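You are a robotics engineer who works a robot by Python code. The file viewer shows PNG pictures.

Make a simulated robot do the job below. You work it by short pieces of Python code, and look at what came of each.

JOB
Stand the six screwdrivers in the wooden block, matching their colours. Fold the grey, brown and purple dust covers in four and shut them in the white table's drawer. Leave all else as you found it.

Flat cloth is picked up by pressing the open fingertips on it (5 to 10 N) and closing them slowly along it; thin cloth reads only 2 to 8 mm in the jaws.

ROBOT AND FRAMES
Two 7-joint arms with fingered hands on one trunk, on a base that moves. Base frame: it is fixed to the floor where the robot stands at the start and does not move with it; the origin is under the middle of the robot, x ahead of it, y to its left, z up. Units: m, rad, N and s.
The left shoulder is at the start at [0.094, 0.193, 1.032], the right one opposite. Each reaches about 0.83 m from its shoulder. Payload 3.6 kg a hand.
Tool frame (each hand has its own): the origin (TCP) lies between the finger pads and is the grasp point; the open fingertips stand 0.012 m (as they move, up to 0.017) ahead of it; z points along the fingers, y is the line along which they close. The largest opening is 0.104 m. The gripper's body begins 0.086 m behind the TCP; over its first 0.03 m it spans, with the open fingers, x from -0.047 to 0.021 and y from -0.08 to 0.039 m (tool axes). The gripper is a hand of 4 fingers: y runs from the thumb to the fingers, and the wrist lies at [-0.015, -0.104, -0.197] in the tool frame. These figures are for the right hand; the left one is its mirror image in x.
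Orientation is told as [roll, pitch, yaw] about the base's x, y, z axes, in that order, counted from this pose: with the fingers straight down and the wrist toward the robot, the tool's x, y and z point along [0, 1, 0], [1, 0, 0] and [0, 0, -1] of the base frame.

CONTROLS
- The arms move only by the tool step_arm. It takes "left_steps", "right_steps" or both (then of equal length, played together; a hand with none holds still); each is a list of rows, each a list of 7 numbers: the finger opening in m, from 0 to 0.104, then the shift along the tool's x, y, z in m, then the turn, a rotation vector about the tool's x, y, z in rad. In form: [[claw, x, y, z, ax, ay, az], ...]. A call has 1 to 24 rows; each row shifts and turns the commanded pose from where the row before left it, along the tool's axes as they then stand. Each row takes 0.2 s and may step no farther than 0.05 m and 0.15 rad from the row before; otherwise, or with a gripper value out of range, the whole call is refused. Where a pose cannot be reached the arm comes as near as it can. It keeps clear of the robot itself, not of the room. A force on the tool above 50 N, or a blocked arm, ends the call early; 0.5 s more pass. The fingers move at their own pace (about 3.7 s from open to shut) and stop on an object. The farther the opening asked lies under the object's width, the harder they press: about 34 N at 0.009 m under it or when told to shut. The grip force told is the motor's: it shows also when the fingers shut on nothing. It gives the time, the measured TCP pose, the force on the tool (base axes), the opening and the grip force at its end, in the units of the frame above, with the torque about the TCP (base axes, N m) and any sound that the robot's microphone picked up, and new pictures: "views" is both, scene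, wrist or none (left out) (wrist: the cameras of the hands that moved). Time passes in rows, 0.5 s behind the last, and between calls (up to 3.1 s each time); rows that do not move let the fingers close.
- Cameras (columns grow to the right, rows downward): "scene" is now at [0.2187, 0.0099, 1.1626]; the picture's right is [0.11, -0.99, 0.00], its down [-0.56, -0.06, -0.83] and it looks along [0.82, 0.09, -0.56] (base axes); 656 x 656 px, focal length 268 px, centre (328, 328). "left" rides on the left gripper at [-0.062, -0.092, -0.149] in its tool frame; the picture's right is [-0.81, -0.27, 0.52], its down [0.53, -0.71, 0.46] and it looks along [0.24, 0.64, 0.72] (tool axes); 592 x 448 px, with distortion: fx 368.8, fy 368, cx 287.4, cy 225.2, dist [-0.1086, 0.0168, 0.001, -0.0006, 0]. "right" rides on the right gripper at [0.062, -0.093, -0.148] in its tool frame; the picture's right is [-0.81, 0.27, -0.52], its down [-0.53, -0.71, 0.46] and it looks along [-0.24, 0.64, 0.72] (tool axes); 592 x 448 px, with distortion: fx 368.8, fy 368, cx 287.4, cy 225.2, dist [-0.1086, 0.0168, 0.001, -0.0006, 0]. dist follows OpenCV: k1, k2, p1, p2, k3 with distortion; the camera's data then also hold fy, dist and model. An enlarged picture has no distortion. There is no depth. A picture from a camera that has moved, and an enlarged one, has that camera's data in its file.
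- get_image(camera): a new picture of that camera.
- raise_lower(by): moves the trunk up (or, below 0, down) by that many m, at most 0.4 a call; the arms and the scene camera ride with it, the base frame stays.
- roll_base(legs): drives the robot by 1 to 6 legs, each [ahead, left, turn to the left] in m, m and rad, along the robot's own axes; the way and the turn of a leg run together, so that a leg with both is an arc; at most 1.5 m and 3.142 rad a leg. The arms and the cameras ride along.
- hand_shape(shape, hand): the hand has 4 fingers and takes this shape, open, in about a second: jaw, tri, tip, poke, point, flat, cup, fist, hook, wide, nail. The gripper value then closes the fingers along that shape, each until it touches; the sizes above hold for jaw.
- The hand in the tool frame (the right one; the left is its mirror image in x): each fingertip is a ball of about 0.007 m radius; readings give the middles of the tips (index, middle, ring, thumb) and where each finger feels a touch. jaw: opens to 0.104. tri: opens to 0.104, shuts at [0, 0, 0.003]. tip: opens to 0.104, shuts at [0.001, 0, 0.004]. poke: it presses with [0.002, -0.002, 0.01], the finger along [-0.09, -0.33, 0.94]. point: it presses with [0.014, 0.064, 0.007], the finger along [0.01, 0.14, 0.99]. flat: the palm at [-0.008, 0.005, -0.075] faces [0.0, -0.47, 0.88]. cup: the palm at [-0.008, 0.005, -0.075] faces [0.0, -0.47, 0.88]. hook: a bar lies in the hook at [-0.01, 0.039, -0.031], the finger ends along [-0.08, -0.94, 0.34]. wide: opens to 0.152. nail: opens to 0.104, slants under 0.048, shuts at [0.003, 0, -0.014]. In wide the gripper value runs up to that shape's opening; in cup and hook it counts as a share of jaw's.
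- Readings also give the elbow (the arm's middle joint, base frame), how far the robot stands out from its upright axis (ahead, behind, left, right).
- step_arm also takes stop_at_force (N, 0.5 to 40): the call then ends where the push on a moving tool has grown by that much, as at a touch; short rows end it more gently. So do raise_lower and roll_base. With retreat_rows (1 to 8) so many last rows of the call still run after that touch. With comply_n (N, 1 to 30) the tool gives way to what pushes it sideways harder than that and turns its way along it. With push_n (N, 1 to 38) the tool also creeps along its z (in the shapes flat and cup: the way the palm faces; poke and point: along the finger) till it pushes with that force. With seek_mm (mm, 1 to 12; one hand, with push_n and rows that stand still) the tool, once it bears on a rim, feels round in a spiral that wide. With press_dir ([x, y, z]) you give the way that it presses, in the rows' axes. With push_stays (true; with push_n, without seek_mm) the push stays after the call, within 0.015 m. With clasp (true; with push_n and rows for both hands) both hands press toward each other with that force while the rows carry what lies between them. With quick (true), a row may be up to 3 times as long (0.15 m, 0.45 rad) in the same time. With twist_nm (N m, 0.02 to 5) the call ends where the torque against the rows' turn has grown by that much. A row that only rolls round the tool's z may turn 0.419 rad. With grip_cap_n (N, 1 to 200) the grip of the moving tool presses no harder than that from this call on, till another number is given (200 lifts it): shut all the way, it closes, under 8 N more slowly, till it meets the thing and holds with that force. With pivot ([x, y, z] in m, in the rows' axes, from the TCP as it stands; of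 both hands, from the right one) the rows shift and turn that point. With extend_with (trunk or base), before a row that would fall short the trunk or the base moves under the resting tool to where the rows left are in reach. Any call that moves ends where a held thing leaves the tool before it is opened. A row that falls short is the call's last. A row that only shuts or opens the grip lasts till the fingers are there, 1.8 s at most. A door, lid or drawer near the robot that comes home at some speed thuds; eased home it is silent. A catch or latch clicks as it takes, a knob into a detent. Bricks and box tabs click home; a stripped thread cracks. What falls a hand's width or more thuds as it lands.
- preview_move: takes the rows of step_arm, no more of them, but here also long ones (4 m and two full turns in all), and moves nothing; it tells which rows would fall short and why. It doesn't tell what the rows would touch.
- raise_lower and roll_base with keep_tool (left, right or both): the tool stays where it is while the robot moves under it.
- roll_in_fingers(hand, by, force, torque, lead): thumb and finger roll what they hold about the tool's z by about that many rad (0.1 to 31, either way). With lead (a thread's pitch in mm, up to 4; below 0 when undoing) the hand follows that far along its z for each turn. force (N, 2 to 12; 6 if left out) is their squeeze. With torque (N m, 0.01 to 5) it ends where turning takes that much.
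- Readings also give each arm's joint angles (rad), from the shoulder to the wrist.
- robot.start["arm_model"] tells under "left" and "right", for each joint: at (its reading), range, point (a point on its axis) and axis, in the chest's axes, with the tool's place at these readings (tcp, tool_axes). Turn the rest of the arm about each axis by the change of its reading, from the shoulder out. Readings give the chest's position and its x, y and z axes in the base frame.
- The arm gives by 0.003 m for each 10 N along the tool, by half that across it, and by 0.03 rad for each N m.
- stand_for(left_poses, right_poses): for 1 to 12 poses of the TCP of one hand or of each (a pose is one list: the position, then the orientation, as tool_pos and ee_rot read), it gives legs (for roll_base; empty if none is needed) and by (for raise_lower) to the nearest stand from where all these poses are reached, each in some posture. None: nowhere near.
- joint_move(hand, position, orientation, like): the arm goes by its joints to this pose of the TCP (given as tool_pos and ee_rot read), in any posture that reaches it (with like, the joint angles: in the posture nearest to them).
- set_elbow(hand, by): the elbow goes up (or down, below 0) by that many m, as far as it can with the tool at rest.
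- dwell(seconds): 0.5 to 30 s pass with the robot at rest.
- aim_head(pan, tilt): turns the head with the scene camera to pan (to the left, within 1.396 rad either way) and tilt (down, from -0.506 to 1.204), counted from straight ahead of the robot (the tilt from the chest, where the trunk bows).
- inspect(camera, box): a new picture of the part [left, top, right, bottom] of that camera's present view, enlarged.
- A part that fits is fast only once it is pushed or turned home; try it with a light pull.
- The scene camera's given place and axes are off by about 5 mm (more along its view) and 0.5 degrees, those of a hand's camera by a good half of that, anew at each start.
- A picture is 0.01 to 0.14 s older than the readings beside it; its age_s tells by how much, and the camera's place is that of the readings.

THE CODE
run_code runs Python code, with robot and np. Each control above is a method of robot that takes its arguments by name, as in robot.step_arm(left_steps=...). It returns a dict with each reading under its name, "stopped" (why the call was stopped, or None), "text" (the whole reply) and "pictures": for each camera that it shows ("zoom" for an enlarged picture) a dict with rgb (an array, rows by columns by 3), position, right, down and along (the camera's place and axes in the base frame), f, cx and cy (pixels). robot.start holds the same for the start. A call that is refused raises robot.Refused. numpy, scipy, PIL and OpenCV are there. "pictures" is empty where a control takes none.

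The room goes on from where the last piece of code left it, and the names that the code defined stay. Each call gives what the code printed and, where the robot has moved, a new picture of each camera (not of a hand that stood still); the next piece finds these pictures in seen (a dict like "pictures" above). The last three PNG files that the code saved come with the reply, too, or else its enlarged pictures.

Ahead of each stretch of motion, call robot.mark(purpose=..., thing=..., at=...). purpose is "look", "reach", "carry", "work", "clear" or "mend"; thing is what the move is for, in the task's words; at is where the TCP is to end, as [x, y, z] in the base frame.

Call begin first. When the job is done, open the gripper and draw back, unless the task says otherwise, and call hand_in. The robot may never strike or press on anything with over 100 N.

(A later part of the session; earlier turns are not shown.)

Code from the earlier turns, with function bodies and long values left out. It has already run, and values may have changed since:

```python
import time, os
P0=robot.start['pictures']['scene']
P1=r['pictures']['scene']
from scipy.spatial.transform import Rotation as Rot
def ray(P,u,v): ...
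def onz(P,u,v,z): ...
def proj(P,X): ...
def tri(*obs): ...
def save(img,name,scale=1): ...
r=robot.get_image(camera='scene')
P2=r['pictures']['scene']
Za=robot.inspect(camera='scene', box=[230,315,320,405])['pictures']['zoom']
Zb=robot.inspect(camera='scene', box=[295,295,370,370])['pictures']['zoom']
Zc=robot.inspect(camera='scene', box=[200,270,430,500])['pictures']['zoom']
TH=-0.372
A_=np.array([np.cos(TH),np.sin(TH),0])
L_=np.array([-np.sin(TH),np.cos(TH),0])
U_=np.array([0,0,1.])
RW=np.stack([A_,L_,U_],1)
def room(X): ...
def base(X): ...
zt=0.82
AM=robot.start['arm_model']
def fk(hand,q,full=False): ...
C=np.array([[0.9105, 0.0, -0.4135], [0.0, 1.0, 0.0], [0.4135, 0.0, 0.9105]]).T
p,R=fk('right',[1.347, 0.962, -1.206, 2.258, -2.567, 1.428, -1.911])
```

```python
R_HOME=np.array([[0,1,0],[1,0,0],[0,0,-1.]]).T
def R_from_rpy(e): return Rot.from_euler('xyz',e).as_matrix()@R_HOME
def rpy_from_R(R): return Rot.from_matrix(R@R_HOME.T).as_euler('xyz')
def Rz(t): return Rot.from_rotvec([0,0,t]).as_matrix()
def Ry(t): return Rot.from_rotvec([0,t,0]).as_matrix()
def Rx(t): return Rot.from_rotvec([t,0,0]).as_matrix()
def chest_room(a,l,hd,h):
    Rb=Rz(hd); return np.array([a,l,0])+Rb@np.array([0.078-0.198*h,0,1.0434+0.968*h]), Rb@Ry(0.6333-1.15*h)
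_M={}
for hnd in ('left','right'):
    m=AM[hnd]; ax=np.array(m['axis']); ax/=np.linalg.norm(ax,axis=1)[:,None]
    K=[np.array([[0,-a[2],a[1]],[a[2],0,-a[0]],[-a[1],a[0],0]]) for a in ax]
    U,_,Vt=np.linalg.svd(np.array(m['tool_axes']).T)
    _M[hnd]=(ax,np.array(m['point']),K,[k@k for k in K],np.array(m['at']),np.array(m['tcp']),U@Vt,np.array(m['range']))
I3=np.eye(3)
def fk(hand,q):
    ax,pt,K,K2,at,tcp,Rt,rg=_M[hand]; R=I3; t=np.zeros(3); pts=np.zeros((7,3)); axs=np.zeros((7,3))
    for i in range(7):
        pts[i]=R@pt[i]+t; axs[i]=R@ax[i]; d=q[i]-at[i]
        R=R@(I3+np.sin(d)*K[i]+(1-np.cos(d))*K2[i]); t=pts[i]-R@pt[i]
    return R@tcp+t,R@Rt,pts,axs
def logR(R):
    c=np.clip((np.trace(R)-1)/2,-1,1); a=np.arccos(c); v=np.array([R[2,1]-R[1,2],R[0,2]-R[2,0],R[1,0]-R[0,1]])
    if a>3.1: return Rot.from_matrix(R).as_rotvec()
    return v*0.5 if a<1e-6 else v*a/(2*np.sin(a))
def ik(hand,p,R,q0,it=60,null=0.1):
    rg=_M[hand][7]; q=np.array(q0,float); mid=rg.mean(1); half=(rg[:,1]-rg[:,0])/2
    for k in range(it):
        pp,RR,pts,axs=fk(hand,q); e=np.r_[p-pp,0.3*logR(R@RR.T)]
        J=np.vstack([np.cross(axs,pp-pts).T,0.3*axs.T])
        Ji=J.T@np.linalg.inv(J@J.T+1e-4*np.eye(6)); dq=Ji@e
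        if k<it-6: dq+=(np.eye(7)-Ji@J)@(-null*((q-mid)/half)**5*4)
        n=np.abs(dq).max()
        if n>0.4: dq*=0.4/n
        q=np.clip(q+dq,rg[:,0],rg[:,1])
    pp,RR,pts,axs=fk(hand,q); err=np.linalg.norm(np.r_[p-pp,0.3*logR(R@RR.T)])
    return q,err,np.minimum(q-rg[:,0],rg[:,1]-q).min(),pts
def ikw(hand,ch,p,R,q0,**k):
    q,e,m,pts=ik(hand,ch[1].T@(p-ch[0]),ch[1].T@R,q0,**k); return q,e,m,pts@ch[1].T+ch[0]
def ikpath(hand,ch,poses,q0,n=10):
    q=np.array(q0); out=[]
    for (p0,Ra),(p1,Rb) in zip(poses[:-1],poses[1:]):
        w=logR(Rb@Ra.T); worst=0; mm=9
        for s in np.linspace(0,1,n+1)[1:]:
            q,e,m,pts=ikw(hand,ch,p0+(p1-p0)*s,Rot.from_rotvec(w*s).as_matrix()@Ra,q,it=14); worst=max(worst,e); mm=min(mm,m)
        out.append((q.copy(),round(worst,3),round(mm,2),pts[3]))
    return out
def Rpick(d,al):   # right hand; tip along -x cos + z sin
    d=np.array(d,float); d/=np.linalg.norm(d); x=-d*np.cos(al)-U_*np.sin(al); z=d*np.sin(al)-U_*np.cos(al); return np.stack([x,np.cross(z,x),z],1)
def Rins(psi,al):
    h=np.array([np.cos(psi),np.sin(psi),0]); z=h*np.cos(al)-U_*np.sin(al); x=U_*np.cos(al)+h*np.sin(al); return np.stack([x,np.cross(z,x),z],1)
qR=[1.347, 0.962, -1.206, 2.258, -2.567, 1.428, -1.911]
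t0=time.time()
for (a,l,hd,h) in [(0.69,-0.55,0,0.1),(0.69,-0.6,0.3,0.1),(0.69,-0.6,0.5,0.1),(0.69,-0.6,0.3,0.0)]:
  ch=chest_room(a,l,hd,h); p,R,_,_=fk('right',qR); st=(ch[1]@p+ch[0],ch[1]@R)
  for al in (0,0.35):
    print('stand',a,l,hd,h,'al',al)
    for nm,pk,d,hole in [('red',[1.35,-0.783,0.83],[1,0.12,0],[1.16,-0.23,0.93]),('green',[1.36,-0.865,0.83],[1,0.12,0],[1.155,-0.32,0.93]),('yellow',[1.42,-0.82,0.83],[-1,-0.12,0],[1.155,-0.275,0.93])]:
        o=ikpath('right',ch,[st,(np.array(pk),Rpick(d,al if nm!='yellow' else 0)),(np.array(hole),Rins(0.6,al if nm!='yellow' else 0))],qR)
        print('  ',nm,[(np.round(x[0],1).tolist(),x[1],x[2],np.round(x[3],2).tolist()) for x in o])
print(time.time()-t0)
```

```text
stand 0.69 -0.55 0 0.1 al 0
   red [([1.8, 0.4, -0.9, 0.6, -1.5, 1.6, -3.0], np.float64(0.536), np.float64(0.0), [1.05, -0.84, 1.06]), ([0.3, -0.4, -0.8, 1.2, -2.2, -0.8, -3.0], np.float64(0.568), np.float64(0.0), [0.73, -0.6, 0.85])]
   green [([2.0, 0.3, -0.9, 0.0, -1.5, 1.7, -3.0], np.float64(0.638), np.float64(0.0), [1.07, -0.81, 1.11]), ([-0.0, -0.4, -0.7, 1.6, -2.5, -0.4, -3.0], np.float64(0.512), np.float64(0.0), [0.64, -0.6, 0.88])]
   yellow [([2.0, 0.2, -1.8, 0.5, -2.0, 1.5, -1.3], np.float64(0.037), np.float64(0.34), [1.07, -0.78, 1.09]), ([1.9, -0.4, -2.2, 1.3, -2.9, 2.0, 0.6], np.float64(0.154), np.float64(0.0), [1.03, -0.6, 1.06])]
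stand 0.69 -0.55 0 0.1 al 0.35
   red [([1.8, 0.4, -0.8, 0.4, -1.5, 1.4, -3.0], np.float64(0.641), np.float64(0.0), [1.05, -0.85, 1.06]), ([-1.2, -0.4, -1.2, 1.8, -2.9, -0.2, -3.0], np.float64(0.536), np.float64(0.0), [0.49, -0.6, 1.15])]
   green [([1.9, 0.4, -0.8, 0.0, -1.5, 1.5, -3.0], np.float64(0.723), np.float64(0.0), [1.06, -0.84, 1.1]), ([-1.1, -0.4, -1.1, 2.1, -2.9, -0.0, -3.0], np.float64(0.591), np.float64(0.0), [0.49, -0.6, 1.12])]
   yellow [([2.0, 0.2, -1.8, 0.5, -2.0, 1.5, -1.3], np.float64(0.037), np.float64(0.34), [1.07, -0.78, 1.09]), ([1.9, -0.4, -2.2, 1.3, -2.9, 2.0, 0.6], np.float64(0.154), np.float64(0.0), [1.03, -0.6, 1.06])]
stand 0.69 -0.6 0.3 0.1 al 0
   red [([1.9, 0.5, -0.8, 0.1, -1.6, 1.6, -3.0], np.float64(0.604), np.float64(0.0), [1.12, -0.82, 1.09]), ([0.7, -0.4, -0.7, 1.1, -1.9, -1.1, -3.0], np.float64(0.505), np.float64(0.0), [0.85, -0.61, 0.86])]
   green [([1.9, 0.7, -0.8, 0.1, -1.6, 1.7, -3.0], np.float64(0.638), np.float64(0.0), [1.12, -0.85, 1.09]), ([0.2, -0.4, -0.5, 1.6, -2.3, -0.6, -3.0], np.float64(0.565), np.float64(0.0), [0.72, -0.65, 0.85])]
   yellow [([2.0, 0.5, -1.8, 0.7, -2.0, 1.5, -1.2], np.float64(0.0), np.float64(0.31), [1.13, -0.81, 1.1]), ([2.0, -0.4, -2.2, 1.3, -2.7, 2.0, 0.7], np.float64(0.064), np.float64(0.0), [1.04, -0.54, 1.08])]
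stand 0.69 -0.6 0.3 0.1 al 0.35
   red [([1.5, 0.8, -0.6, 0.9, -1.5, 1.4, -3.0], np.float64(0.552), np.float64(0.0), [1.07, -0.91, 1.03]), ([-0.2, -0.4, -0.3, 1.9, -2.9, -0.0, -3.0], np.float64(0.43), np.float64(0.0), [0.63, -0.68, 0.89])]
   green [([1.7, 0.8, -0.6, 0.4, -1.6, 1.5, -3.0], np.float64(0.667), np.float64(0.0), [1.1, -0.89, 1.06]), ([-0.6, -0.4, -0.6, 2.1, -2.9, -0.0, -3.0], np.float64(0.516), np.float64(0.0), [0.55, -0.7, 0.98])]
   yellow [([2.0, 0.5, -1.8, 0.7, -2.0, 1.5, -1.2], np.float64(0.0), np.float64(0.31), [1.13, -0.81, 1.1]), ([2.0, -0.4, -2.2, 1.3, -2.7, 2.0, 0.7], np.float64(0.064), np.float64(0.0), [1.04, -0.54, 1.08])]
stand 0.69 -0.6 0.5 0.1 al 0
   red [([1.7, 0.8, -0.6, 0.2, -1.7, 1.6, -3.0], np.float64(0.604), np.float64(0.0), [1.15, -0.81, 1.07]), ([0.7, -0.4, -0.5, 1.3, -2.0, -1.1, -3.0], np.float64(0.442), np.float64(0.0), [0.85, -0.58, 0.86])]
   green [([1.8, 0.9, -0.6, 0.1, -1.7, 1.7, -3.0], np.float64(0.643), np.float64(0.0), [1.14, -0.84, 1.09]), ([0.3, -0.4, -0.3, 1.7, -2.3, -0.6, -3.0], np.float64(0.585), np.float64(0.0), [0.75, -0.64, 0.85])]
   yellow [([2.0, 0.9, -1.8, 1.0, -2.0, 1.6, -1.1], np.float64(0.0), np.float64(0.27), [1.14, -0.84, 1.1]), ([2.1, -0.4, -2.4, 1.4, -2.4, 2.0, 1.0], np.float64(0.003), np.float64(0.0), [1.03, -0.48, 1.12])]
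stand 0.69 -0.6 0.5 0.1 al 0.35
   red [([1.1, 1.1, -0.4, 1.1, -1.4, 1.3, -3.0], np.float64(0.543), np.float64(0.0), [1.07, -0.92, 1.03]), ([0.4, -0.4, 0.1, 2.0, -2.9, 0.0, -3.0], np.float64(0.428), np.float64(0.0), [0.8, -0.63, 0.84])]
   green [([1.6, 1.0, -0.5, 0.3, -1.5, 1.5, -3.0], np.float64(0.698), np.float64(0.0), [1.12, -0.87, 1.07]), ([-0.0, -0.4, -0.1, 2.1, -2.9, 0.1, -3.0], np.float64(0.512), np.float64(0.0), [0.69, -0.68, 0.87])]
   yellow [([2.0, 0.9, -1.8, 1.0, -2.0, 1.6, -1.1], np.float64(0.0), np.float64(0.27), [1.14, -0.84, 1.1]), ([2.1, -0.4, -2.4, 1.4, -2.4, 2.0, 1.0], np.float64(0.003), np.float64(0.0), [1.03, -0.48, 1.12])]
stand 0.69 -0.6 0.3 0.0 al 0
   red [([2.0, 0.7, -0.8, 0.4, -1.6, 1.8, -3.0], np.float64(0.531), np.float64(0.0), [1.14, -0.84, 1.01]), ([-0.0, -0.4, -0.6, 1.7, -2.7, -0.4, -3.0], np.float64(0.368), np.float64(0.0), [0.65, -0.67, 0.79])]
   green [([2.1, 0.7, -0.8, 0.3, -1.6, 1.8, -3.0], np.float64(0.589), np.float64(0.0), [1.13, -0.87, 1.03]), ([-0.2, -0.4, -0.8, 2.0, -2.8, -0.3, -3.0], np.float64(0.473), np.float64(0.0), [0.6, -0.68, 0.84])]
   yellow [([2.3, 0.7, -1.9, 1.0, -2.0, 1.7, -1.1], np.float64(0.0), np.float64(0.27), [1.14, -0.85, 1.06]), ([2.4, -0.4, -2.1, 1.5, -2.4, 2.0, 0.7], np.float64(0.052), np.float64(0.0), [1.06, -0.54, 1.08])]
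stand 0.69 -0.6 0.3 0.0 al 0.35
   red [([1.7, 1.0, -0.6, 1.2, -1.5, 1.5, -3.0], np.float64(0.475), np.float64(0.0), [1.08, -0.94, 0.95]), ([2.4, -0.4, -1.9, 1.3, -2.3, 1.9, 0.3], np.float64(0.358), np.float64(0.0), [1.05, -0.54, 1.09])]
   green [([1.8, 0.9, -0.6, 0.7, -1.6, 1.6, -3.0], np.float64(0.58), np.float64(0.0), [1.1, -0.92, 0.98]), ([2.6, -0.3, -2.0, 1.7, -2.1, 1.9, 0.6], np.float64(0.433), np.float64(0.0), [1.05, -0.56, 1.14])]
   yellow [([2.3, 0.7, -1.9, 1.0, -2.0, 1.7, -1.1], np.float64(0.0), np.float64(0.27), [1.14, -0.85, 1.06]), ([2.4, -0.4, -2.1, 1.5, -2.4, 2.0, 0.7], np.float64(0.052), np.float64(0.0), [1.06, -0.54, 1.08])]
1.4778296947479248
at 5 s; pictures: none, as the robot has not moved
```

```python
def mirrorR(R):
    M=np.diag([1,-1,1.]); return M@R@np.diag([-1,1,1.])
def RpickH(hand,d,al):
    return Rpick(d,al) if hand=='right' else mirrorR(Rpick(np.array(d)*[1,-1,1],al))
def RinsH(hand,psi,al):
    return Rins(psi,al) if hand=='right' else mirrorR(Rins(psi,al))
SEED={'A':[1.4,0.7,-0.62,1.6,0.66,-1.5,1.5],'B':[1.4,0.7,-0.62,1.6,-2.4,1.5,-1.6],'A2':[1.4,0.7,-1.2,1.6,0.66,-1.5,-1.0],'B2':[1.4,0.7,-1.2,1.6,-2.4,1.5,1.6],'C':[1.4,0.7,-1.2,1.6,2.4,1.2,0],'D':[1.4,0.7,-1.2,1.6,-0.8,-1.2,0]}
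def scan(hand,st,al,psi,pk,d,hole):
    ch=chest_room(*st); res=[]
    for k,s in SEED.items():
        Rp=RpickH(hand,d,al)
        q,e,m,pts=ikw(hand,ch,np.array(pk),Rp,s,it=40)
        if e<0.002:
            o=ikpath(hand,ch,[(np.array(pk),Rp),(np.array(hole),RinsH(hand,psi,al))],q)[0]
            res.append((k,np.round(q,1).tolist(),round(float(m),2),np.round(o[0],1).tolist(),float(o[1]),float(o[2]),np.round(o[3],2).tolist()))
    return res
for hand,st,psi in [('right',(0.69,-0.6,0.3,0.1),1.1),('right',(0.69,-0.65,0.0,0.1),1.1),('left',(0.69,-0.75,-0.3,0.1),1.1),('left',(0.69,-0.75,0,0.1),0.7)]:
  for al in (0,0.4):
    print(hand,st,'al',al,'psi',psi)
    for nm,pk,d,hole in [('red',[1.35,-0.783,0.83],[1,0.12,0],[1.16,-0.23,0.93]),('purple',[1.35,-0.74,0.83],[1,0.12,0],[1.145,-0.45,0.93])]:
        for x in scan(hand,st,al,psi,pk,d,hole): print('  ',nm,x)
```

```text
2, -0.3, 1.4], 0.0, 0.12, [0.71, -0.7, 0.85])
   purple ('B2', [1.7, 0.8, -1.2, 0.8, -1.2, 1.4, 1.6], 0.61, [0.2, -0.2, -0.4, 2.2, -0.4, -0.4, 1.6], 0.0, 0.2, [0.72, -0.72, 0.84])
   purple ('C', [1.9, 0.8, -1.5, 0.8, -1.0, 1.3, 1.6], 0.68, [0.2, -0.2, -0.4, 2.2, -0.4, -0.4, 1.6], 0.0, 0.19, [0.72, -0.71, 0.84])
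   purple ('D', [1.6, 0.8, -1.0, 0.8, 1.8, -1.5, -1.5], 0.53, [0.1, -0.3, -0.3, 2.2, -0.2, -0.3, 1.4], 0.0, 0.12, [0.71, -0.7, 0.85])
right (0.69, -0.6, 0.3, 0.1) al 0.4 psi 1.1
   red ('A', [1.2, 1.0, -0.6, 1.3, 1.7, -1.2, -1.6], 0.83, [1.0, -0.3, -1.0, 1.6, -0.7, -1.3, 2.2], 0.0, 0.13, [0.94, -0.61, 0.88])
   red ('A2', [1.2, 1.0, -0.6, 1.3, 1.7, -1.2, -1.6], 0.83, [1.0, -0.3, -1.0, 1.6, -0.7, -1.3, 2.2], 0.0, 0.13, [0.94, -0.61, 0.88])
   red ('B2', [1.4, 1.1, -0.9, 1.3, -1.3, 1.0, 1.5], 0.96, [0.3, -0.4, -0.1, 2.0, -2.9, 0.6, 3.0], 0.355, 0.0, [0.74, -0.66, 0.85])
   red ('C', [1.7, 1.2, -1.4, 1.3, -1.0, 0.9, 1.4], 1.11, [1.0, -0.3, -1.0, 1.6, -0.7, -1.3, 2.2], 0.0, 0.09, [0.94, -0.62, 0.88])
   red ('D', [1.3, 1.1, -0.8, 1.3, 1.8, -1.1, -1.6], 0.94, [1.0, -0.3, -1.0, 1.6, -0.7, -1.3, 2.2], 0.0, 0.13, [0.94, -0.61, 0.88])
   purple ('A', [1.3, 1.0, -0.7, 1.4, 1.7, -1.1, -1.5], 0.89, [0.5, 0.0, -0.6, 2.4, -0.5, -1.2, 1.7], 0.0, 0.12, [0.82, -0.75, 0.82])
   purple ('A2', [1.2, 1.0, -0.6, 1.4, 1.6, -1.1, -1.5], 0.88, [0.5, 0.0, -0.6, 2.4, -0.5, -1.2, 1.7], 0.0, 0.12, [0.82, -0.75, 0.82])
   purple ('B2', [1.4, 1.1, -0.9, 1.4, -1.4, 1.0, 1.7], 0.99, [0.1, -0.4, -0.1, 2.4, -2.9, 0.9, 3.0], 0.273, 0.0, [0.69, -0.67, 0.86])
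   purple ('C', [1.7, 1.1, -1.4, 1.4, -1.1, 0.8, 1.6], 1.13, [0.6, 0.2, -0.7, 2.4, -0.5, -1.3, 1.9], 0.0, 0.12, [0.87, -0.78, 0.82])
   purple ('D', [1.4, 1.0, -0.9, 1.4, 1.8, -1.0, -1.5], 0.99, [0.5, 0.0, -0.6, 2.4, -0.5, -1.2, 1.7], 0.0, 0.12, [0.82, -0.75, 0.82])
right (0.69, -0.65, 0.0, 0.1) al 0 psi 1.1
right (0.69, -0.65, 0.0, 0.1) al 0.4 psi 1.1
   red ('A', [1.6, 0.5, -0.9, 1.1, 1.6, -1.2, -1.6], 0.83, [1.3, -0.4, -1.3, 1.1, -0.5, -1.2, 2.5], 0.153, 0.0, [0.96, -0.69, 0.93])
   red ('A2', [1.6, 0.5, -0.9, 1.1, 1.5, -1.2, -1.6], 0.8, [1.3, -0.4, -1.3, 1.1, -0.5, -1.2, 2.5], 0.153, 0.0, [0.96, -0.69, 0.93])
   red ('B2', [1.7, 0.6, -1.1, 1.1, -1.4, 1.1, 1.6], 0.92, [-0.5, -0.4, -0.7, 1.8, -2.9, 0.5, 3.0], 0.472, 0.0, [0.53, -0.7, 0.97])
   red ('C', [1.9, 0.6, -1.5, 1.1, -1.1, 0.9, 1.5], 1.0, [1.3, -0.4, -1.3, 1.1, -0.5, -1.2, 2.5], 0.153, 0.0, [0.96, -0.69, 0.93])
   red ('D', [1.6, 0.5, -1.0, 1.1, 1.6, -1.1, -1.6], 0.86, [1.3, -0.4, -1.3, 1.1, -0.5, -1.2, 2.5], 0.153, 0.0, [0.96, -0.69, 0.93])
   purple ('A', [1.6, 0.4, -1.0, 1.1, 1.5, -1.1, -1.5], 0.85, [0.7, -0.1, -1.0, 2.0, -0.5, -1.2, 1.9], 0.0, 0.28, [0.85, -0.78, 0.83])
   purple ('A2', [1.6, 0.4, -0.9, 1.1, 1.5, -1.2, -1.5], 0.83, [0.7, -0.1, -1.0, 2.0, -0.5, -1.2, 1.9], 0.0, 0.28, [0.85, -0.78, 0.83])
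   purple ('B2', [1.7, 0.5, -1.1, 1.1, -1.5, 1.0, 1.7], 0.89, [-0.2, -0.4, -0.5, 2.2, -2.9, 0.8, 3.0], 0.287, 0.0, [0.6, -0.71, 0.9])
   purple ('C', [1.9, 0.5, -1.6, 1.1, -1.1, 0.9, 1.6], 0.93, [0.8, -0.1, -1.0, 2.0, -0.5, -1.2, 1.9], 0.0, 0.32, [0.87, -0.79, 0.84])
   purple ('D', [1.6, 0.5, -1.0, 1.1, 1.6, -1.1, -1.5], 0.86, [0.7, -0.1, -1.0, 2.0, -0.5, -1.2, 1.9], 0.0, 0.28, [0.85, -0.78, 0.83])
left (0.69, -0.75, -0.3, 0.1) al 0 psi 1.1
   red ('A', [1.6, 0.5, -0.9, 1.0, 1.5, -1.2, -0.9], 0.78, [0.3, 0.7, 1.3, 1.0, 2.0, -1.5, 0.1], 0.0, 0.5, [0.84, -0.36, 0.92])
   red ('A2', [1.6, 0.5, -0.9, 1.0, 1.5, -1.3, -0.9], 0.76, [0.3, 0.7, 1.3, 1.0, 2.0, -1.5, 0.1], 0.0, 0.5, [0.84, -0.36, 0.92])
   red ('B2', [1.7, 0.6, -1.1, 1.0, -1.5, 1.1, 2.3], 0.75, [0.4, 1.6, -1.5, 1.0, 1.4, 1.6, 2.2], 0.0, 0.36, [0.91, -0.29, 1.13])
   red ('C', [1.6, 0.6, -1.0, 1.0, 1.6, -1.2, -0.9], 0.81, [0.3, 0.7, 1.3, 1.0, 2.0, -1.5, 0.1], 0.0, 0.5, [0.84, -0.36, 0.92])
   red ('D', [1.6, 0.5, -0.9, 1.0, 1.5, -1.2, -0.9], 0.79, [0.3, 0.7, 1.3, 1.0, 2.0, -1.5, 0.1], 0.0, 0.5, [0.84, -0.36, 0.92])
   purple ('A', [1.6, 0.6, -0.9, 1.1, 1.6, -1.3, -0.9], 0.75, [0.1, 0.2, 1.1, 2.0, 1.9, -1.0, 0.4], 0.0, 0.5, [0.73, -0.48, 0.85])
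   purple ('A2', [1.6, 0.6, -0.9, 1.1, 1.5, -1.3, -0.9], 0.74, [0.1, 0.2, 1.1, 2.0, 1.9, -1.0, 0.4], 0.0, 0.5, [0.73, -0.48, 0.85])
   purple ('B2', [1.7, 0.7, -1.1, 1.1, -1.4, 1.1, 2.2], 0.8, [0.7, 1.9, -1.5, 2.0, 1.5, 1.3, 1.5], 0.0, 0.5, [0.9, -0.29, 1.2])
   purple ('C', [1.6, 0.7, -1.0, 1.1, 1.6, -1.2, -0.9], 0.81, [0.1, 0.2, 1.1, 2.0, 1.9, -1.0, 0.4], 0.0, 0.5, [0.73, -0.48, 0.85])
   purple ('D', [1.6, 0.6, -0.9, 1.1, 1.6, -1.2, -0.9], 0.77, [0.1, 0.2, 1.1, 2.0, 1.9, -1.0, 0.4], 0.0, 0.5, [0.73, -0.48, 0.85])
left (0.69, -0.75, -0.3, 0.1) al 0.4 psi 1.1
   red ('A', [1.5, 0.7, -1.0, 1.5, 1.2, -0.9, -0.7], 1.02, [2.7, 2.3, -2.0, 1.2, 2.4, -1.1, -0.1], 0.039, 0.0, [0.77, -0.3, 1.02])
   red ('A2', [1.4, 0.7, -0.9, 1.5, 1.1, -1.0, -0.7], 1.0, [0.0, 0.8, 1.3, 1.2, 1.9, -1.4, 0.1], 0.0, 0.65, [0.81, -0.34, 0.95])
   red ('B2', [1.4, 0.6, -0.8, 1.5, -2.1, 1.1, 2.4], 0.61, [-0.9, 1.0, 1.1, 1.2, -0.1, 0.9, 2.7], 0.0, 0.29, [0.77, -0.28, 1.09])
   red ('C', [1.7, 0.8, -1.3, 1.5, 1.3, -0.8, -0.6], 1.02, [2.7, 2.3, -2.0, 1.2, 2.4, -1.1, -0.1], 0.028, 0.0, [0.77, -0.3, 1.02])
   red ('D', [1.5, 0.7, -1.0, 1.5, 1.2, -0.9, -0.7], 1.02, [2.7, 2.3, -2.0, 1.2, 2.4, -1.1, -0.1], 0.039, 0.0, [0.77, -0.3, 1.02])
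   purple ('A', [1.5, 0.8, -1.0, 1.5, 1.3, -0.9, -0.7], 0.98, [2.4, 2.4, -2.1, 2.2, 2.2, -0.3, 0.2], 0.004, 0.0, [0.68, -0.32, 1.05])
   purple ('A2', [1.4, 0.8, -0.8, 1.5, 1.2, -1.0, -0.8], 0.98, [-0.2, 0.4, 1.0, 2.2, 1.6, -0.9, 0.6], 0.0, 0.32, [0.7, -0.4, 0.91])
   purple ('B2', [1.3, 0.8, -0.8, 1.5, -2.0, 1.0, 2.3], 0.67, [1.1, 0.1, 1.7, 2.2, -2.3, 2.0, 3.0], 0.135, 0.0, [1.0, -0.59, 0.88])
   purple ('C', [1.6, 0.9, -1.3, 1.5, 1.3, -0.8, -0.7], 0.98, [2.4, 2.4, -2.1, 2.2, 2.2, -0.3, 0.2], 0.0, 0.02, [0.68, -0.32, 1.05])
   purple ('D', [1.5, 0.8, -1.0, 1.5, 1.3, -0.9, -0.7], 0.98, [2.4, 2.4, -2.1, 2.2, 2.2, -0.3, 0.2], 0.002, 0.0, [0.68, -0.32, 1.05])
left (0.69, -0.75, 0, 0.1) al 0 psi 0.7
   purple ('A', [1.8, 0.0, -0.9, 0.4, 1.5, -1.3, -1.3], 0.33, [0.0, 0.3, 0.5, 2.3, 1.1, -0.4, 0.9], 0.0, 0.26, [0.65, -0.46, 0.85])
   purple ('A2', [1.8, 0.0, -0.9, 0.4, 1.4, -1.3, -1.3], 0.33, [0.0, 0.3, 0.5, 2.3, 1.1, -0.4, 0.9], 0.0, 0.26, [0.65, -0.47, 0.85])
   purple ('B2', [1.9, 0.0, -1.2, 0.4, -1.4, 1.2, 1.9], 0.33, [-0.0, 0.4, 0.4, 2.3, 0.8, -0.2, 1.3], 0.0, 0.26, [0.64, -0.42, 0.88])
   purple ('C', [1.9, 0.0, -1.5, 0.4, -1.0, 1.2, 1.8], 0.33, [-0.0, 0.4, 0.4, 2.3, 1.0, -0.3, 1.1], 0.0, 0.26, [0.64, -0.43, 0.87])
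   purple ('D', [1.8, 0.0, -0.9, 0.4, 1.5, -1.3, -1.3], 0.33, [0.0, 0.3, 0.5, 2.3, 1.1, -0.4, 0.9], 0.0, 0.26, [0.65, -0.46, 0.85])
left (0.69, -0.75, 0, 0.1) al 0.4 psi 0.7
   red ('A', [1.7, 0.3, -1.2, 1.1, 1.3, -0.9, -0.9], 0.66, [-0.0, 0.9, 0.8, 1.7, 1.6, -0.6, 0.7], 0.0, 0.69, [0.69, -0.31, 0.96])
   red ('A2', [1.6, 0.2, -1.0, 1.1, 1.1, -1.0, -0.9], 0.63, [0.0, 0.8, 0.8, 1.7, 1.6, -0.6, 0.7], 0.0, 0.69, [0.69, -0.31, 0.95])
   red ('B2', [1.7, 0.3, -1.2, 1.1, -1.9, 0.9, 2.3], 0.67, [1.4, 0.2, 1.6, 1.7, -2.8, 1.9, 3.0], 0.01, 0.0, [1.0, -0.47, 0.95])
   red ('C', [1.7, 0.3, -1.3, 1.1, 1.3, -0.8, -0.8], 0.68, [-0.0, 0.9, 0.8, 1.7, 1.6, -0.6, 0.7], 0.0, 0.69, [0.69, -0.31, 0.96])
   red ('D', [1.6, 0.2, -1.1, 1.1, 1.2, -0.9, -0.9], 0.65, [-0.0, 0.8, 0.8, 1.7, 1.6, -0.6, 0.7], 0.0, 0.69, [0.69, -0.31, 0.95])
   purple ('A', [1.6, 0.4, -1.1, 1.2, 1.3, -0.9, -0.9], 0.76, [0.1, 0.5, 0.5, 2.4, 0.6, -0.8, 1.4], 0.0, 0.08, [0.67, -0.41, 0.87])
   purple ('A2', [1.6, 0.3, -1.0, 1.2, 1.2, -1.0, -1.0], 0.72, [0.1, 0.4, 0.5, 2.4, 0.6, -0.9, 1.3], 0.0, 0.08, [0.68, -0.42, 0.86])
   purple ('B2', [1.7, 0.4, -1.2, 1.2, -1.8, 0.9, 2.2], 0.77, [1.4, -0.4, 1.6, 2.4, -2.8, 1.9, 3.0], 0.07, 0.0, [1.0, -0.65, 0.95])
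   purple ('C', [1.7, 0.4, -1.3, 1.2, 1.4, -0.9, -0.9], 0.79, [0.0, 0.5, 0.5, 2.4, 0.6, -0.8, 1.5], 0.0, 0.08, [0.67, -0.39, 0.88])
   purple ('D', [1.6, 0.4, -1.1, 1.2, 1.3, -1.0, -0.9], 0.75, [0.1, 0.4, 0.5, 2.4, 0.6, -0.8, 1.4], 0.0, 0.08, [0.67, -0.41, 0.87])
at 5 s; pictures: none, as the robot has not moved
```

```python
robot.mark(purpose='look', thing='floor before the bench', at=[0.4566,-0.1576,0.911])
r=robot.aim_head(pan=0.0, tilt=0.95)
P3=r['pictures']['scene']; print({a:(b if a!='rgb' else b.shape) for a,b in P3.items()})
pv=robot.preview_move(right_steps=[[0.05,0,0,-0.05,0,0,0]]); print(pv['text']); print([k for k in pv])
```

```text
{'position': array([0.1554, 0.    , 1.316 ]), 'right': array([ 0.0004, -1.    ,  0.    ]), 'down': array([-0.8134, -0.0003, -0.5818]), 'along': array([ 0.5818,  0.0002, -0.8134]), 'f': 268.0, 'cx': 328.0, 'cy': 328.0, 'age_s': 0.119, 'rgb': (656, 656, 3)}
every row is in reach
right fingertips at the last pose, as now bent (base frame): [[0.515, -0.152, 0.959], [0.516, -0.169, 0.958], [0.516, -0.186, 0.962], [0.398, -0.158, 0.96]]
['stopped', 'text', 'every row is in reach', 'right fingertips at the last pose, as now bent (base frame)', 'pictures']
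at 7 s; pictures: scene
```

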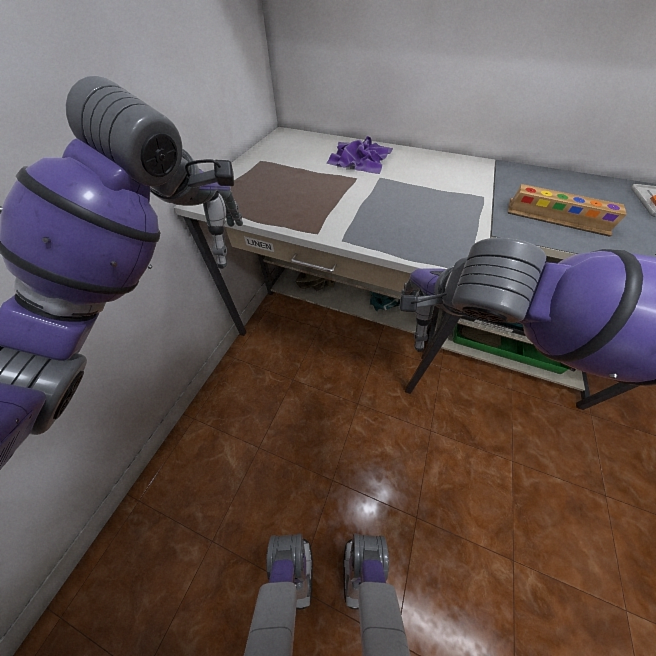

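```python
Z=robot.inspect(camera='scene', box=[230,490,430,656])['pictures']['zoom']
for z in (0,0.1,0.2,0.3,0.5):
    print(z,onz(P3,285,535,z),onz(P3,267,545,z),onz(P3,312,545,z),onz(P3,262,585,z),onz(P3,248,655,z))
Zt=robot.inspect(camera='scene', box=[200,100,510,330])['pictures']['zoom']
```

```text
0 [0.1069 0.1672 0.    ] [0.0766 0.2332 0.    ] [0.0767 0.0611 0.    ] [-0.0349  0.2362  0.    ] [-0.1995  0.2577  0.    ]
0.1 [0.1106 0.1545 0.1   ] [0.0826 0.2154 0.1   ] [0.0827 0.0565 0.1   ] [-0.0205  0.2183  0.1   ] [-0.1725  0.2382  0.1   ]
0.2 [0.1143 0.1418 0.2   ] [0.0886 0.1977 0.2   ] [0.0886 0.0518 0.2   ] [-0.006   0.2003  0.2   ] [-0.1456  0.2186  0.2   ]
0.3 [0.118  0.1291 0.3   ] [0.0946 0.18   0.3   ] [0.0946 0.0472 0.3   ] [0.0085 0.1824 0.3   ] [-0.1186  0.199   0.3   ]
0.5 [0.1253 0.1037 0.5   ] [0.1065 0.1446 0.5   ] [0.1066 0.0379 0.5   ] [0.0374 0.1465 0.5   ] [-0.0647  0.1598  0.5   ]
at 7 s; pictures: 019_zoom.png, 020_zoom.png
```

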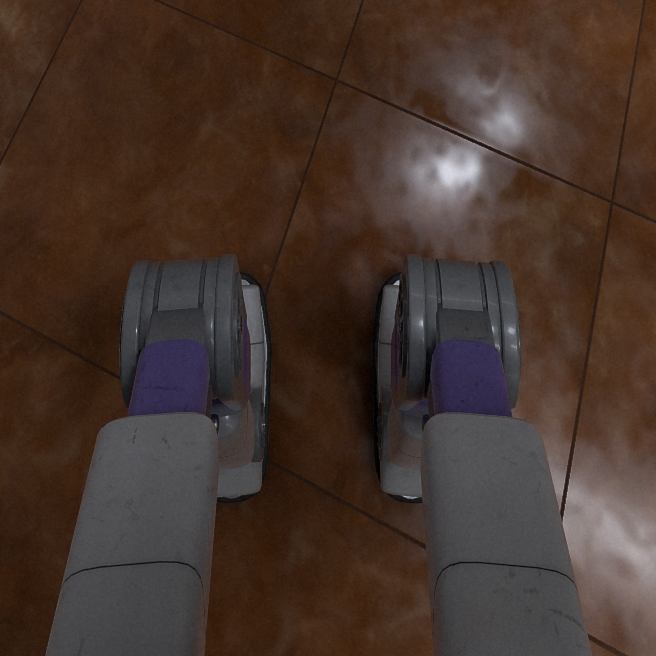

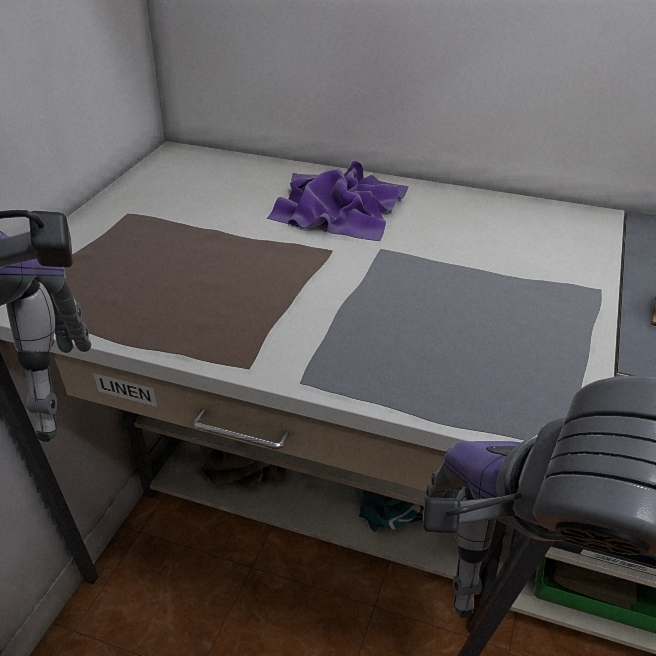

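```python
SD=dict(purple=([1.335,-0.742,0.83],[1,0.12,0],[1.145,-0.455,0.935]),orange=([1.32,-0.657,0.83],[1,0.12,0],[1.148,-0.41,0.935]),green=([1.35,-0.866,0.83],[1,0.12,0],[1.155,-0.32,0.935]),yellow=([1.43,-0.82,0.83],[-1,-0.12,0],[1.158,-0.277,0.935]),red=([1.34,-0.784,0.83],[1,0.12,0],[1.161,-0.232,0.935]))
def evalstand(st,al,psi,hand='left',verbose=False):
    ch=chest_room(*st); worst=9; 
    for nm,(pk,d,hole) in SD.items():
        Rp=RpickH(hand,d,al); s=[1.4,0.7,-0.8,1.4,1.2,-1.3,-0.9 if nm!='yellow' else 2.0]
        q,e,m,pts=ikw(hand,ch,np.array(pk),Rp,s,it=25)
        q2,e2,m2,pts2=ikw(hand,ch,np.array(hole),RinsH(hand,psi,al),[0.2,0.6,0.8,1.6,1.6,-1.0,0.4],it=25)
        worst=min(worst,m-100*e,m2-100*e2)
        if verbose: print(nm,np.round(q,1),round(e,3),round(m,2),np.round(pts[3],2),'|',np.round(q2,1),round(e2,3),round(m2,2),np.round(pts2[3],2))
    return worst
t0=time.time(); res=[]
for a in (0.76,0.80):
 for l in (-0.72,-0.78,-0.85):
  for hd in (-0.6,-0.3,0):
   for h in (0.1,0.18):
    for psi in (0.7,1.1):
        res.append((round(evalstand((a,l,hd,h),0.1,psi),2),a,l,hd,h,psi))
res.sort(reverse=True); print(time.time()-t0)
for x in res[:14]: print(x)
evalstand(res[0][1:5],0.1,res[0][5],verbose=True)
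```

```text
3.787777900695801
(np.float64(0.11), 0.8, -0.78, -0.6, 0.1, 1.1)
(np.float64(0.11), 0.8, -0.85, -0.6, 0.1, 0.7)
(np.float64(0.11), 0.76, -0.85, -0.6, 0.1, 0.7)
(np.float64(0.09), 0.8, -0.85, -0.3, 0.1, 0.7)
(np.float64(0.07), 0.76, -0.78, -0.6, 0.1, 1.1)
(np.float64(0.07), 0.76, -0.78, -0.6, 0.1, 0.7)
(np.float64(0.06), 0.8, -0.72, -0.6, 0.1, 1.1)
(np.float64(0.04), 0.8, -0.85, -0.6, 0.18, 0.7)
(np.float64(0.02), 0.76, -0.85, -0.6, 0.18, 0.7)
(np.float64(-0.14), 0.8, -0.78, -0.6, 0.1, 0.7)
(np.float64(-0.7), 0.8, -0.78, -0.3, 0.1, 1.1)
(np.float64(-0.7), 0.8, -0.78, -0.3, 0.1, 0.7)
(np.float64(-0.84), 0.8, -0.85, -0.3, 0.18, 0.7)
(np.float64(-1.06), 0.76, -0.85, -0.3, 0.1, 0.7)
purple [ 0.6  1.6 -0.5  2.   1.7 -0.6 -0.6] 0.0 0.47 [ 1.17 -0.42  1.14] | [-0.2 -0.1  1.7  1.9  2.2 -1.4  0.2] 0.0 0.27 [ 0.8  -0.56  0.89]
orange [ 1.4  1.8 -1.4  2.   2.1 -0.5 -1.1] 0.0 0.47 [ 1.11 -0.39  1.17] | [-0.2 -0.   1.7  1.8  2.2 -1.4  0.2] 0.0 0.4 [ 0.82 -0.53  0.89]
green [ 1.1  1.1 -0.6  1.9  1.2 -1.  -0.3] 0.0 0.58 [ 1.21 -0.5   1.01] | [-0.3  0.3  1.8  1.3  2.2 -1.6  0.1] 0.0 0.44 [ 0.86 -0.46  0.92]
yellow [ 2.   0.6 -1.9  1.   1.5 -1.9  2.7] 0.0 0.11 [ 1.28 -0.7   1.11] | [-0.3  0.4  1.8  1.   2.2 -1.6 -0. ] 0.0 0.36 [ 0.89 -0.42  0.95]
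red [ 0.8  1.4 -0.5  2.   1.5 -0.8 -0.4] 0.0 0.48 [ 1.18 -0.43  1.07] | [-0.4  0.6  1.8  0.6  2.2 -1.8 -0.2] 0.0 0.22 [ 0.93 -0.38  0.99]
at 7 s; pictures: none, as the robot has not moved
```

```python
def evalstand(st,hand,verbose=False,psis=(0.6,0.9,1.2)):
    ch=chest_room(*st); worst=9; sg=1 if hand=='left' else -1
    for nm,(pk,d,hole) in SD.items():
        al=0.0 if nm=='yellow' else 0.08
        Rp=RpickH(hand,d,al); s=[1.4,0.7,-0.8,1.4,1.2,-1.3,-0.9 if nm!='yellow' else 2.0]
        q,e,m,pts=ikw(hand,ch,np.array(pk),Rp,s,it=40)
        best=None
        for psi in psis:
            q2,e2,m2,pts2=ikw(hand,ch,np.array(hole),RinsH(hand,psi,al),[0.2,0.6,0.8,1.6,1.6,-1.0,0.4] if hand=='left' else [0.6,0.0,-0.7,2.0,-0.5,-0.8,1.8],it=25)
            if best is None or m2-100*e2>best[0]: best=(m2-100*e2,psi,q2,pts2)
        worst=min(worst,m-100*e,best[0])
        if verbose: print(nm,np.round(q,1),round(e,3),round(m,2),np.round(pts[3],2),'|',np.round(best[2],1),round(best[0],2),best[1],np.round(best[3][3],2))
    return float(worst)
t0=time.time()
for hand,ls,hds in (('left',(-0.75,-0.82,-0.9),(-0.9,-0.6,-0.3)),('right',(-0.55,-0.63,-0.7),(0.3,0.6,0.9))):
    res=[]
    for a in (0.70,0.75,0.79):
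     for l in ls:
      for hd in hds:
       for h in (0.1,0.18):
        res.append((round(evalstand((a,l,hd,h),hand),2),a,l,hd,h))
    res.sort(reverse=True); print(hand,time.time()-t0)
    for x in res[:8]: print(x)
    evalstand(res[0][1:5],hand,verbose=True)
```

```text
left 7.244998455047607
(0.23, 0.75, -0.82, -0.6, 0.18)
(0.21, 0.79, -0.9, -0.3, 0.18)
(0.21, 0.75, -0.75, -0.9, 0.18)
(0.19, 0.79, -0.82, -0.6, 0.18)
(0.17, 0.79, -0.75, -0.6, 0.18)
(0.17, 0.79, -0.75, -0.9, 0.18)
(0.17, 0.79, -0.9, -0.3, 0.1)
(0.16, 0.75, -0.9, -0.3, 0.1)
purple [ 0.4  1.2 -0.3  1.6  1.7 -0.8 -1. ] 0.0 0.89 [ 1.1  -0.47  1.1 ] | [-0.2  0.1  1.5  1.5  2.1 -1.5 -0. ] 0.53 1.2 [ 0.81 -0.54  0.95]
orange [ 0.8  1.6 -1.   1.6  2.4 -0.6 -1.5] 0.0 0.43 [ 1.1  -0.45  1.2 ] | [-0.2  0.3  1.6  1.3  2.1 -1.5 -0.1] 0.47 1.2 [ 0.83 -0.51  0.97]
green [ 0.9  1.  -0.6  1.6  1.4 -0.9 -0.7] 0.0 0.96 [ 1.14 -0.55  1.06] | [-0.2  0.3  1.7  1.1  2.  -1.4 -0.1] 0.6 0.9 [ 0.85 -0.5   0.97]
yellow [ 1.6  0.4 -1.3  0.5  0.9 -1.8  2.4] 0.0 0.23 [ 1.19 -0.77  1.11] | [-0.1  0.3  1.8  1.2  2.  -1.2 -0. ] 0.66 0.6 [ 0.85 -0.53  0.95]
red [ 0.6  1.2 -0.4  1.6  1.6 -0.9 -0.8] 0.0 0.89 [ 1.11 -0.49  1.08] | [-0.1  0.4  1.8  0.9  2.  -1.2 -0.1] 0.74 0.6 [ 0.87 -0.48  0.98]
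right 14.687462329864502
(0.27, 0.79, -0.7, 0.9, 0.1)
(0.27, 0.7, -0.63, 0.6, 0.1)
(0.26, 0.7, -0.7, 0.9, 0.1)
(0.24, 0.75, -0.55, 0.3, 0.1)
(0.24, 0.75, -0.7, 0.9, 0.1)
(0.24, 0.7, -0.55, 0.3, 0.1)
(0.22, 0.79, -0.55, 0.3, 0.1)
(0.22, 0.75, -0.63, 0.6, 0.1)
purple [ 1.8  2.  -1.8  2.   2.1 -0.7 -1.3] 0.0 0.55 [ 1.15 -1.03  1.15] | [ 0.4 -0.1 -0.8  2.1 -1.8 -1.6  2.6] 0.29 0.6 [ 0.93 -0.75  0.82]
orange [ 1.4  1.8 -1.4  2.1  2.  -0.5 -0.9] 0.0 0.45 [ 1.21 -0.98  1.17] | [ 0.4 -0.  -0.8  2.2 -1.5 -1.4  2.6] 0.33 0.9 [ 0.95 -0.77  0.82]
green [ 2.1  2.2 -1.9  1.7  2.2 -1.1 -1.6] 0.0 0.36 [ 1.1  -1.05  1.11] | [ 0.5 -0.  -0.6  2.1 -1.2 -1.1  2.5] 0.36 1.2 [ 0.97 -0.73  0.82]
yellow [ 0.9  1.6 -0.7  1.8  1.2 -1.7  2.6] 0.0 0.27 [ 1.25 -0.94  1.13] | [ 0.6 -0.1 -0.7  1.9 -1.3 -1.1  2.6] 0.34 1.2 [ 0.99 -0.7   0.82]
red [ 2.   2.1 -1.9  1.9  2.2 -0.9 -1.4] 0.0 0.48 [ 1.13 -1.04  1.14] | [ 0.8 -0.1 -0.7  1.8 -1.2 -1.2  2.6] 0.29 1.2 [ 1.01 -0.65  0.84]
at 7 s; pictures: none, as the robot has not moved
```

```python
STATE={}
def upd(r):
    for k,v in r.items():
        if k not in ('text','pictures'): STATE[k]=v
    return r
def robot_room():
    x,y,h=STATE['robot x, y, heading']; p=room([x,y,0]); return np.array([p[0],p[1],h-TH])
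def leg_to(a,l,hd,frm=None):
    a0,l0,h0=robot_room() if frm is None else frm
    d=Rz(-h0)[:2,:2]@np.array([a-a0,l-l0]); t=hd-h0
    if abs(t)>1e-4:
        V=np.array([[np.sin(t),-(1-np.cos(t))],[1-np.cos(t),np.sin(t)]])/t; d=np.linalg.solve(V,d)
    return [float(d[0]),float(d[1]),float(t)]
upd(r); 
STATE['robot x, y, heading']=[0,0,0]
evalstand((0.75,-0.72,-0.1,0.18),'left',verbose=True,psis=(1.0,))
lg=leg_to(0.42,-0.66,-0.1); print(lg)
robot.mark(purpose='reach', thing='screwdrivers', at=base([1.0,-0.54,1.0]).tolist())
r=upd(robot.roll_base(legs=[lg])); print(r['stopped'], robot_room(), r['left_tool_pos'], r['left_ee_rot'], r['chest position'], r['chest axes'], r['robot x, y, heading'])
P4=r['pictures']['scene']
```

```text
purple [ 1.3  0.4 -1.   1.2  1.3 -1.1 -0.9] 0.0 0.77 [ 1.09 -0.47  1.04] | [-0.1  0.1  0.7  2.1  1.8 -0.8  0.2] 0.43 1.0 [ 0.69 -0.47  0.94]
orange [ 1.3  0.6 -0.9  1.3  1.4 -1.1 -1. ] 0.0 0.89 [ 1.06 -0.4   1.04] | [-0.   0.1  0.8  2.   1.8 -0.9  0.2] 0.52 1.0 [ 0.72 -0.47  0.93]
green [ 1.5 -0.  -1.1  0.7  1.3 -1.  -0.9] 0.0 0.38 [ 1.11 -0.59  1.07] | [ 0.1  0.3  1.   1.7  1.8 -1.2  0.1] 0.66 1.0 [ 0.77 -0.43  0.92]
yellow [ 1.7 -0.4 -1.4  0.1  0.7 -1.7  2.3] 0.123 0.01 [ 1.08 -0.71  1.14] | [ 0.2  0.3  1.1  1.5  1.9 -1.3  0.1] 0.72 1.0 [ 0.8  -0.41  0.93]
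red [ 1.4  0.3 -1.   1.   1.3 -1.1 -0.9] 0.0 0.66 [ 1.1  -0.51  1.05] | [ 0.2  0.5  1.1  1.3  1.9 -1.3  0. ] 0.67 1.0 [ 0.81 -0.37  0.94]
[0.32969016001488977, -0.7174915145773908, -0.472]
None [ 0.4245 -0.63   -0.081 ] [0.7508, -0.8329, 1.0053] [-0.002, 0.0, -0.454] [0.205, -0.7617, 1.2176] [[0.8178, -0.4007, -0.4131], [0.4397, 0.8981, -0.0005], [0.3713, -0.1812, 0.9107]] [0.1665, -0.7412, -0.453]
at 13 s; pictures: scene, right, left
```

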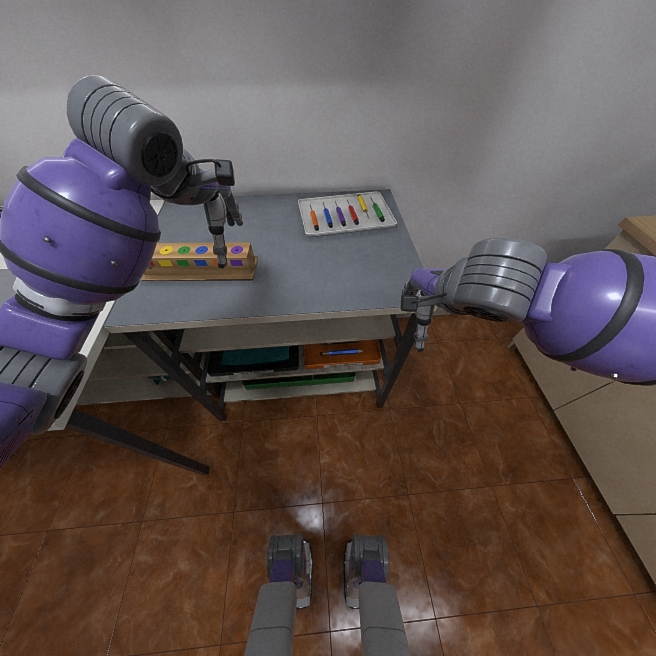

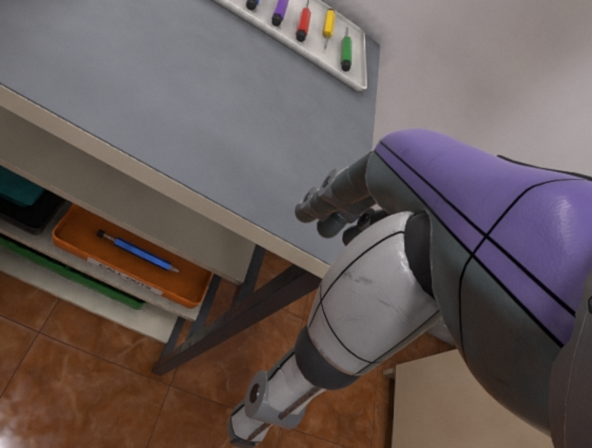

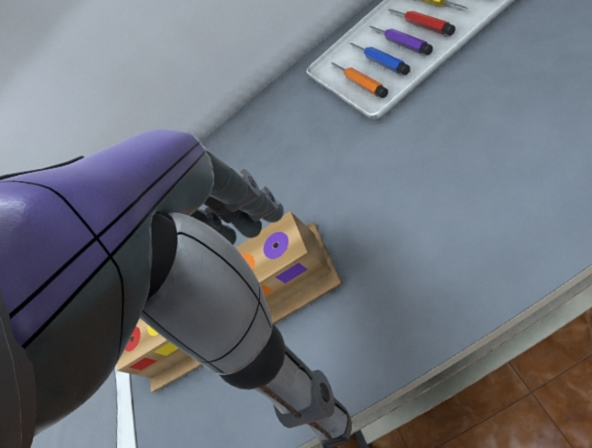

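```python
def zoom(cam,u,v,w):
    h=w if cam=='scene' else w*448/592
    W,H=(656,656) if cam=='scene' else (592,448)
    l=min(max(u-w/2,0),W-w); t=min(max(v-h/2,0),H-h)
    return robot.inspect(camera=cam, box=[int(round(l)),int(round(t)),int(round(l+w)),int(round(t+h))])['pictures']['zoom']
S4=zoom('scene',348,213,110); L4=zoom('left',400,60,170); R4=zoom('right',310,50,150)
for P in (S4,L4,R4): print({a:(b if a!='rgb' else b.shape) for a,b in P.items()})
```

```text
{'position': array([ 0.3065, -0.8113,  1.316 ]), 'right': array([-0.4391, -0.8985,  0.0005]), 'down': array([-0.7307,  0.3567, -0.5821]), 'along': array([ 0.5228, -0.256 , -0.8131]), 'f': 1598.1, 'cx': 208.7, 'cy': 1013.8, 'age_s': 0.123, 'rgb': (656, 656, 3)}
{'position': array([ 0.6407, -0.8476,  1.1536]), 'right': array([-0.6039, -0.6075, -0.516 ]), 'down': array([-0.4067,  0.7916, -0.4561]), 'along': array([ 0.6854, -0.0655, -0.7251]), 'f': 1127.4, 'cx': -73.9, 'cy': 747.7, 'age_s': 0.131, 'rgb': (450, 592, 3)}
{'position': array([ 0.4521, -0.9891,  1.0602]), 'right': array([-0.1074, -0.8481,  0.5188]), 'down': array([-0.876 , -0.166 , -0.4528]), 'along': array([ 0.4701, -0.5032, -0.7252]), 'f': 1325.3, 'cx': 209.4, 'cy': 855.3, 'age_s': 0.143, 'rgb': (450, 592, 3)}
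at 13 s; pictures: 023_zoom.png, 024_zoom.png, 025_zoom.png
```

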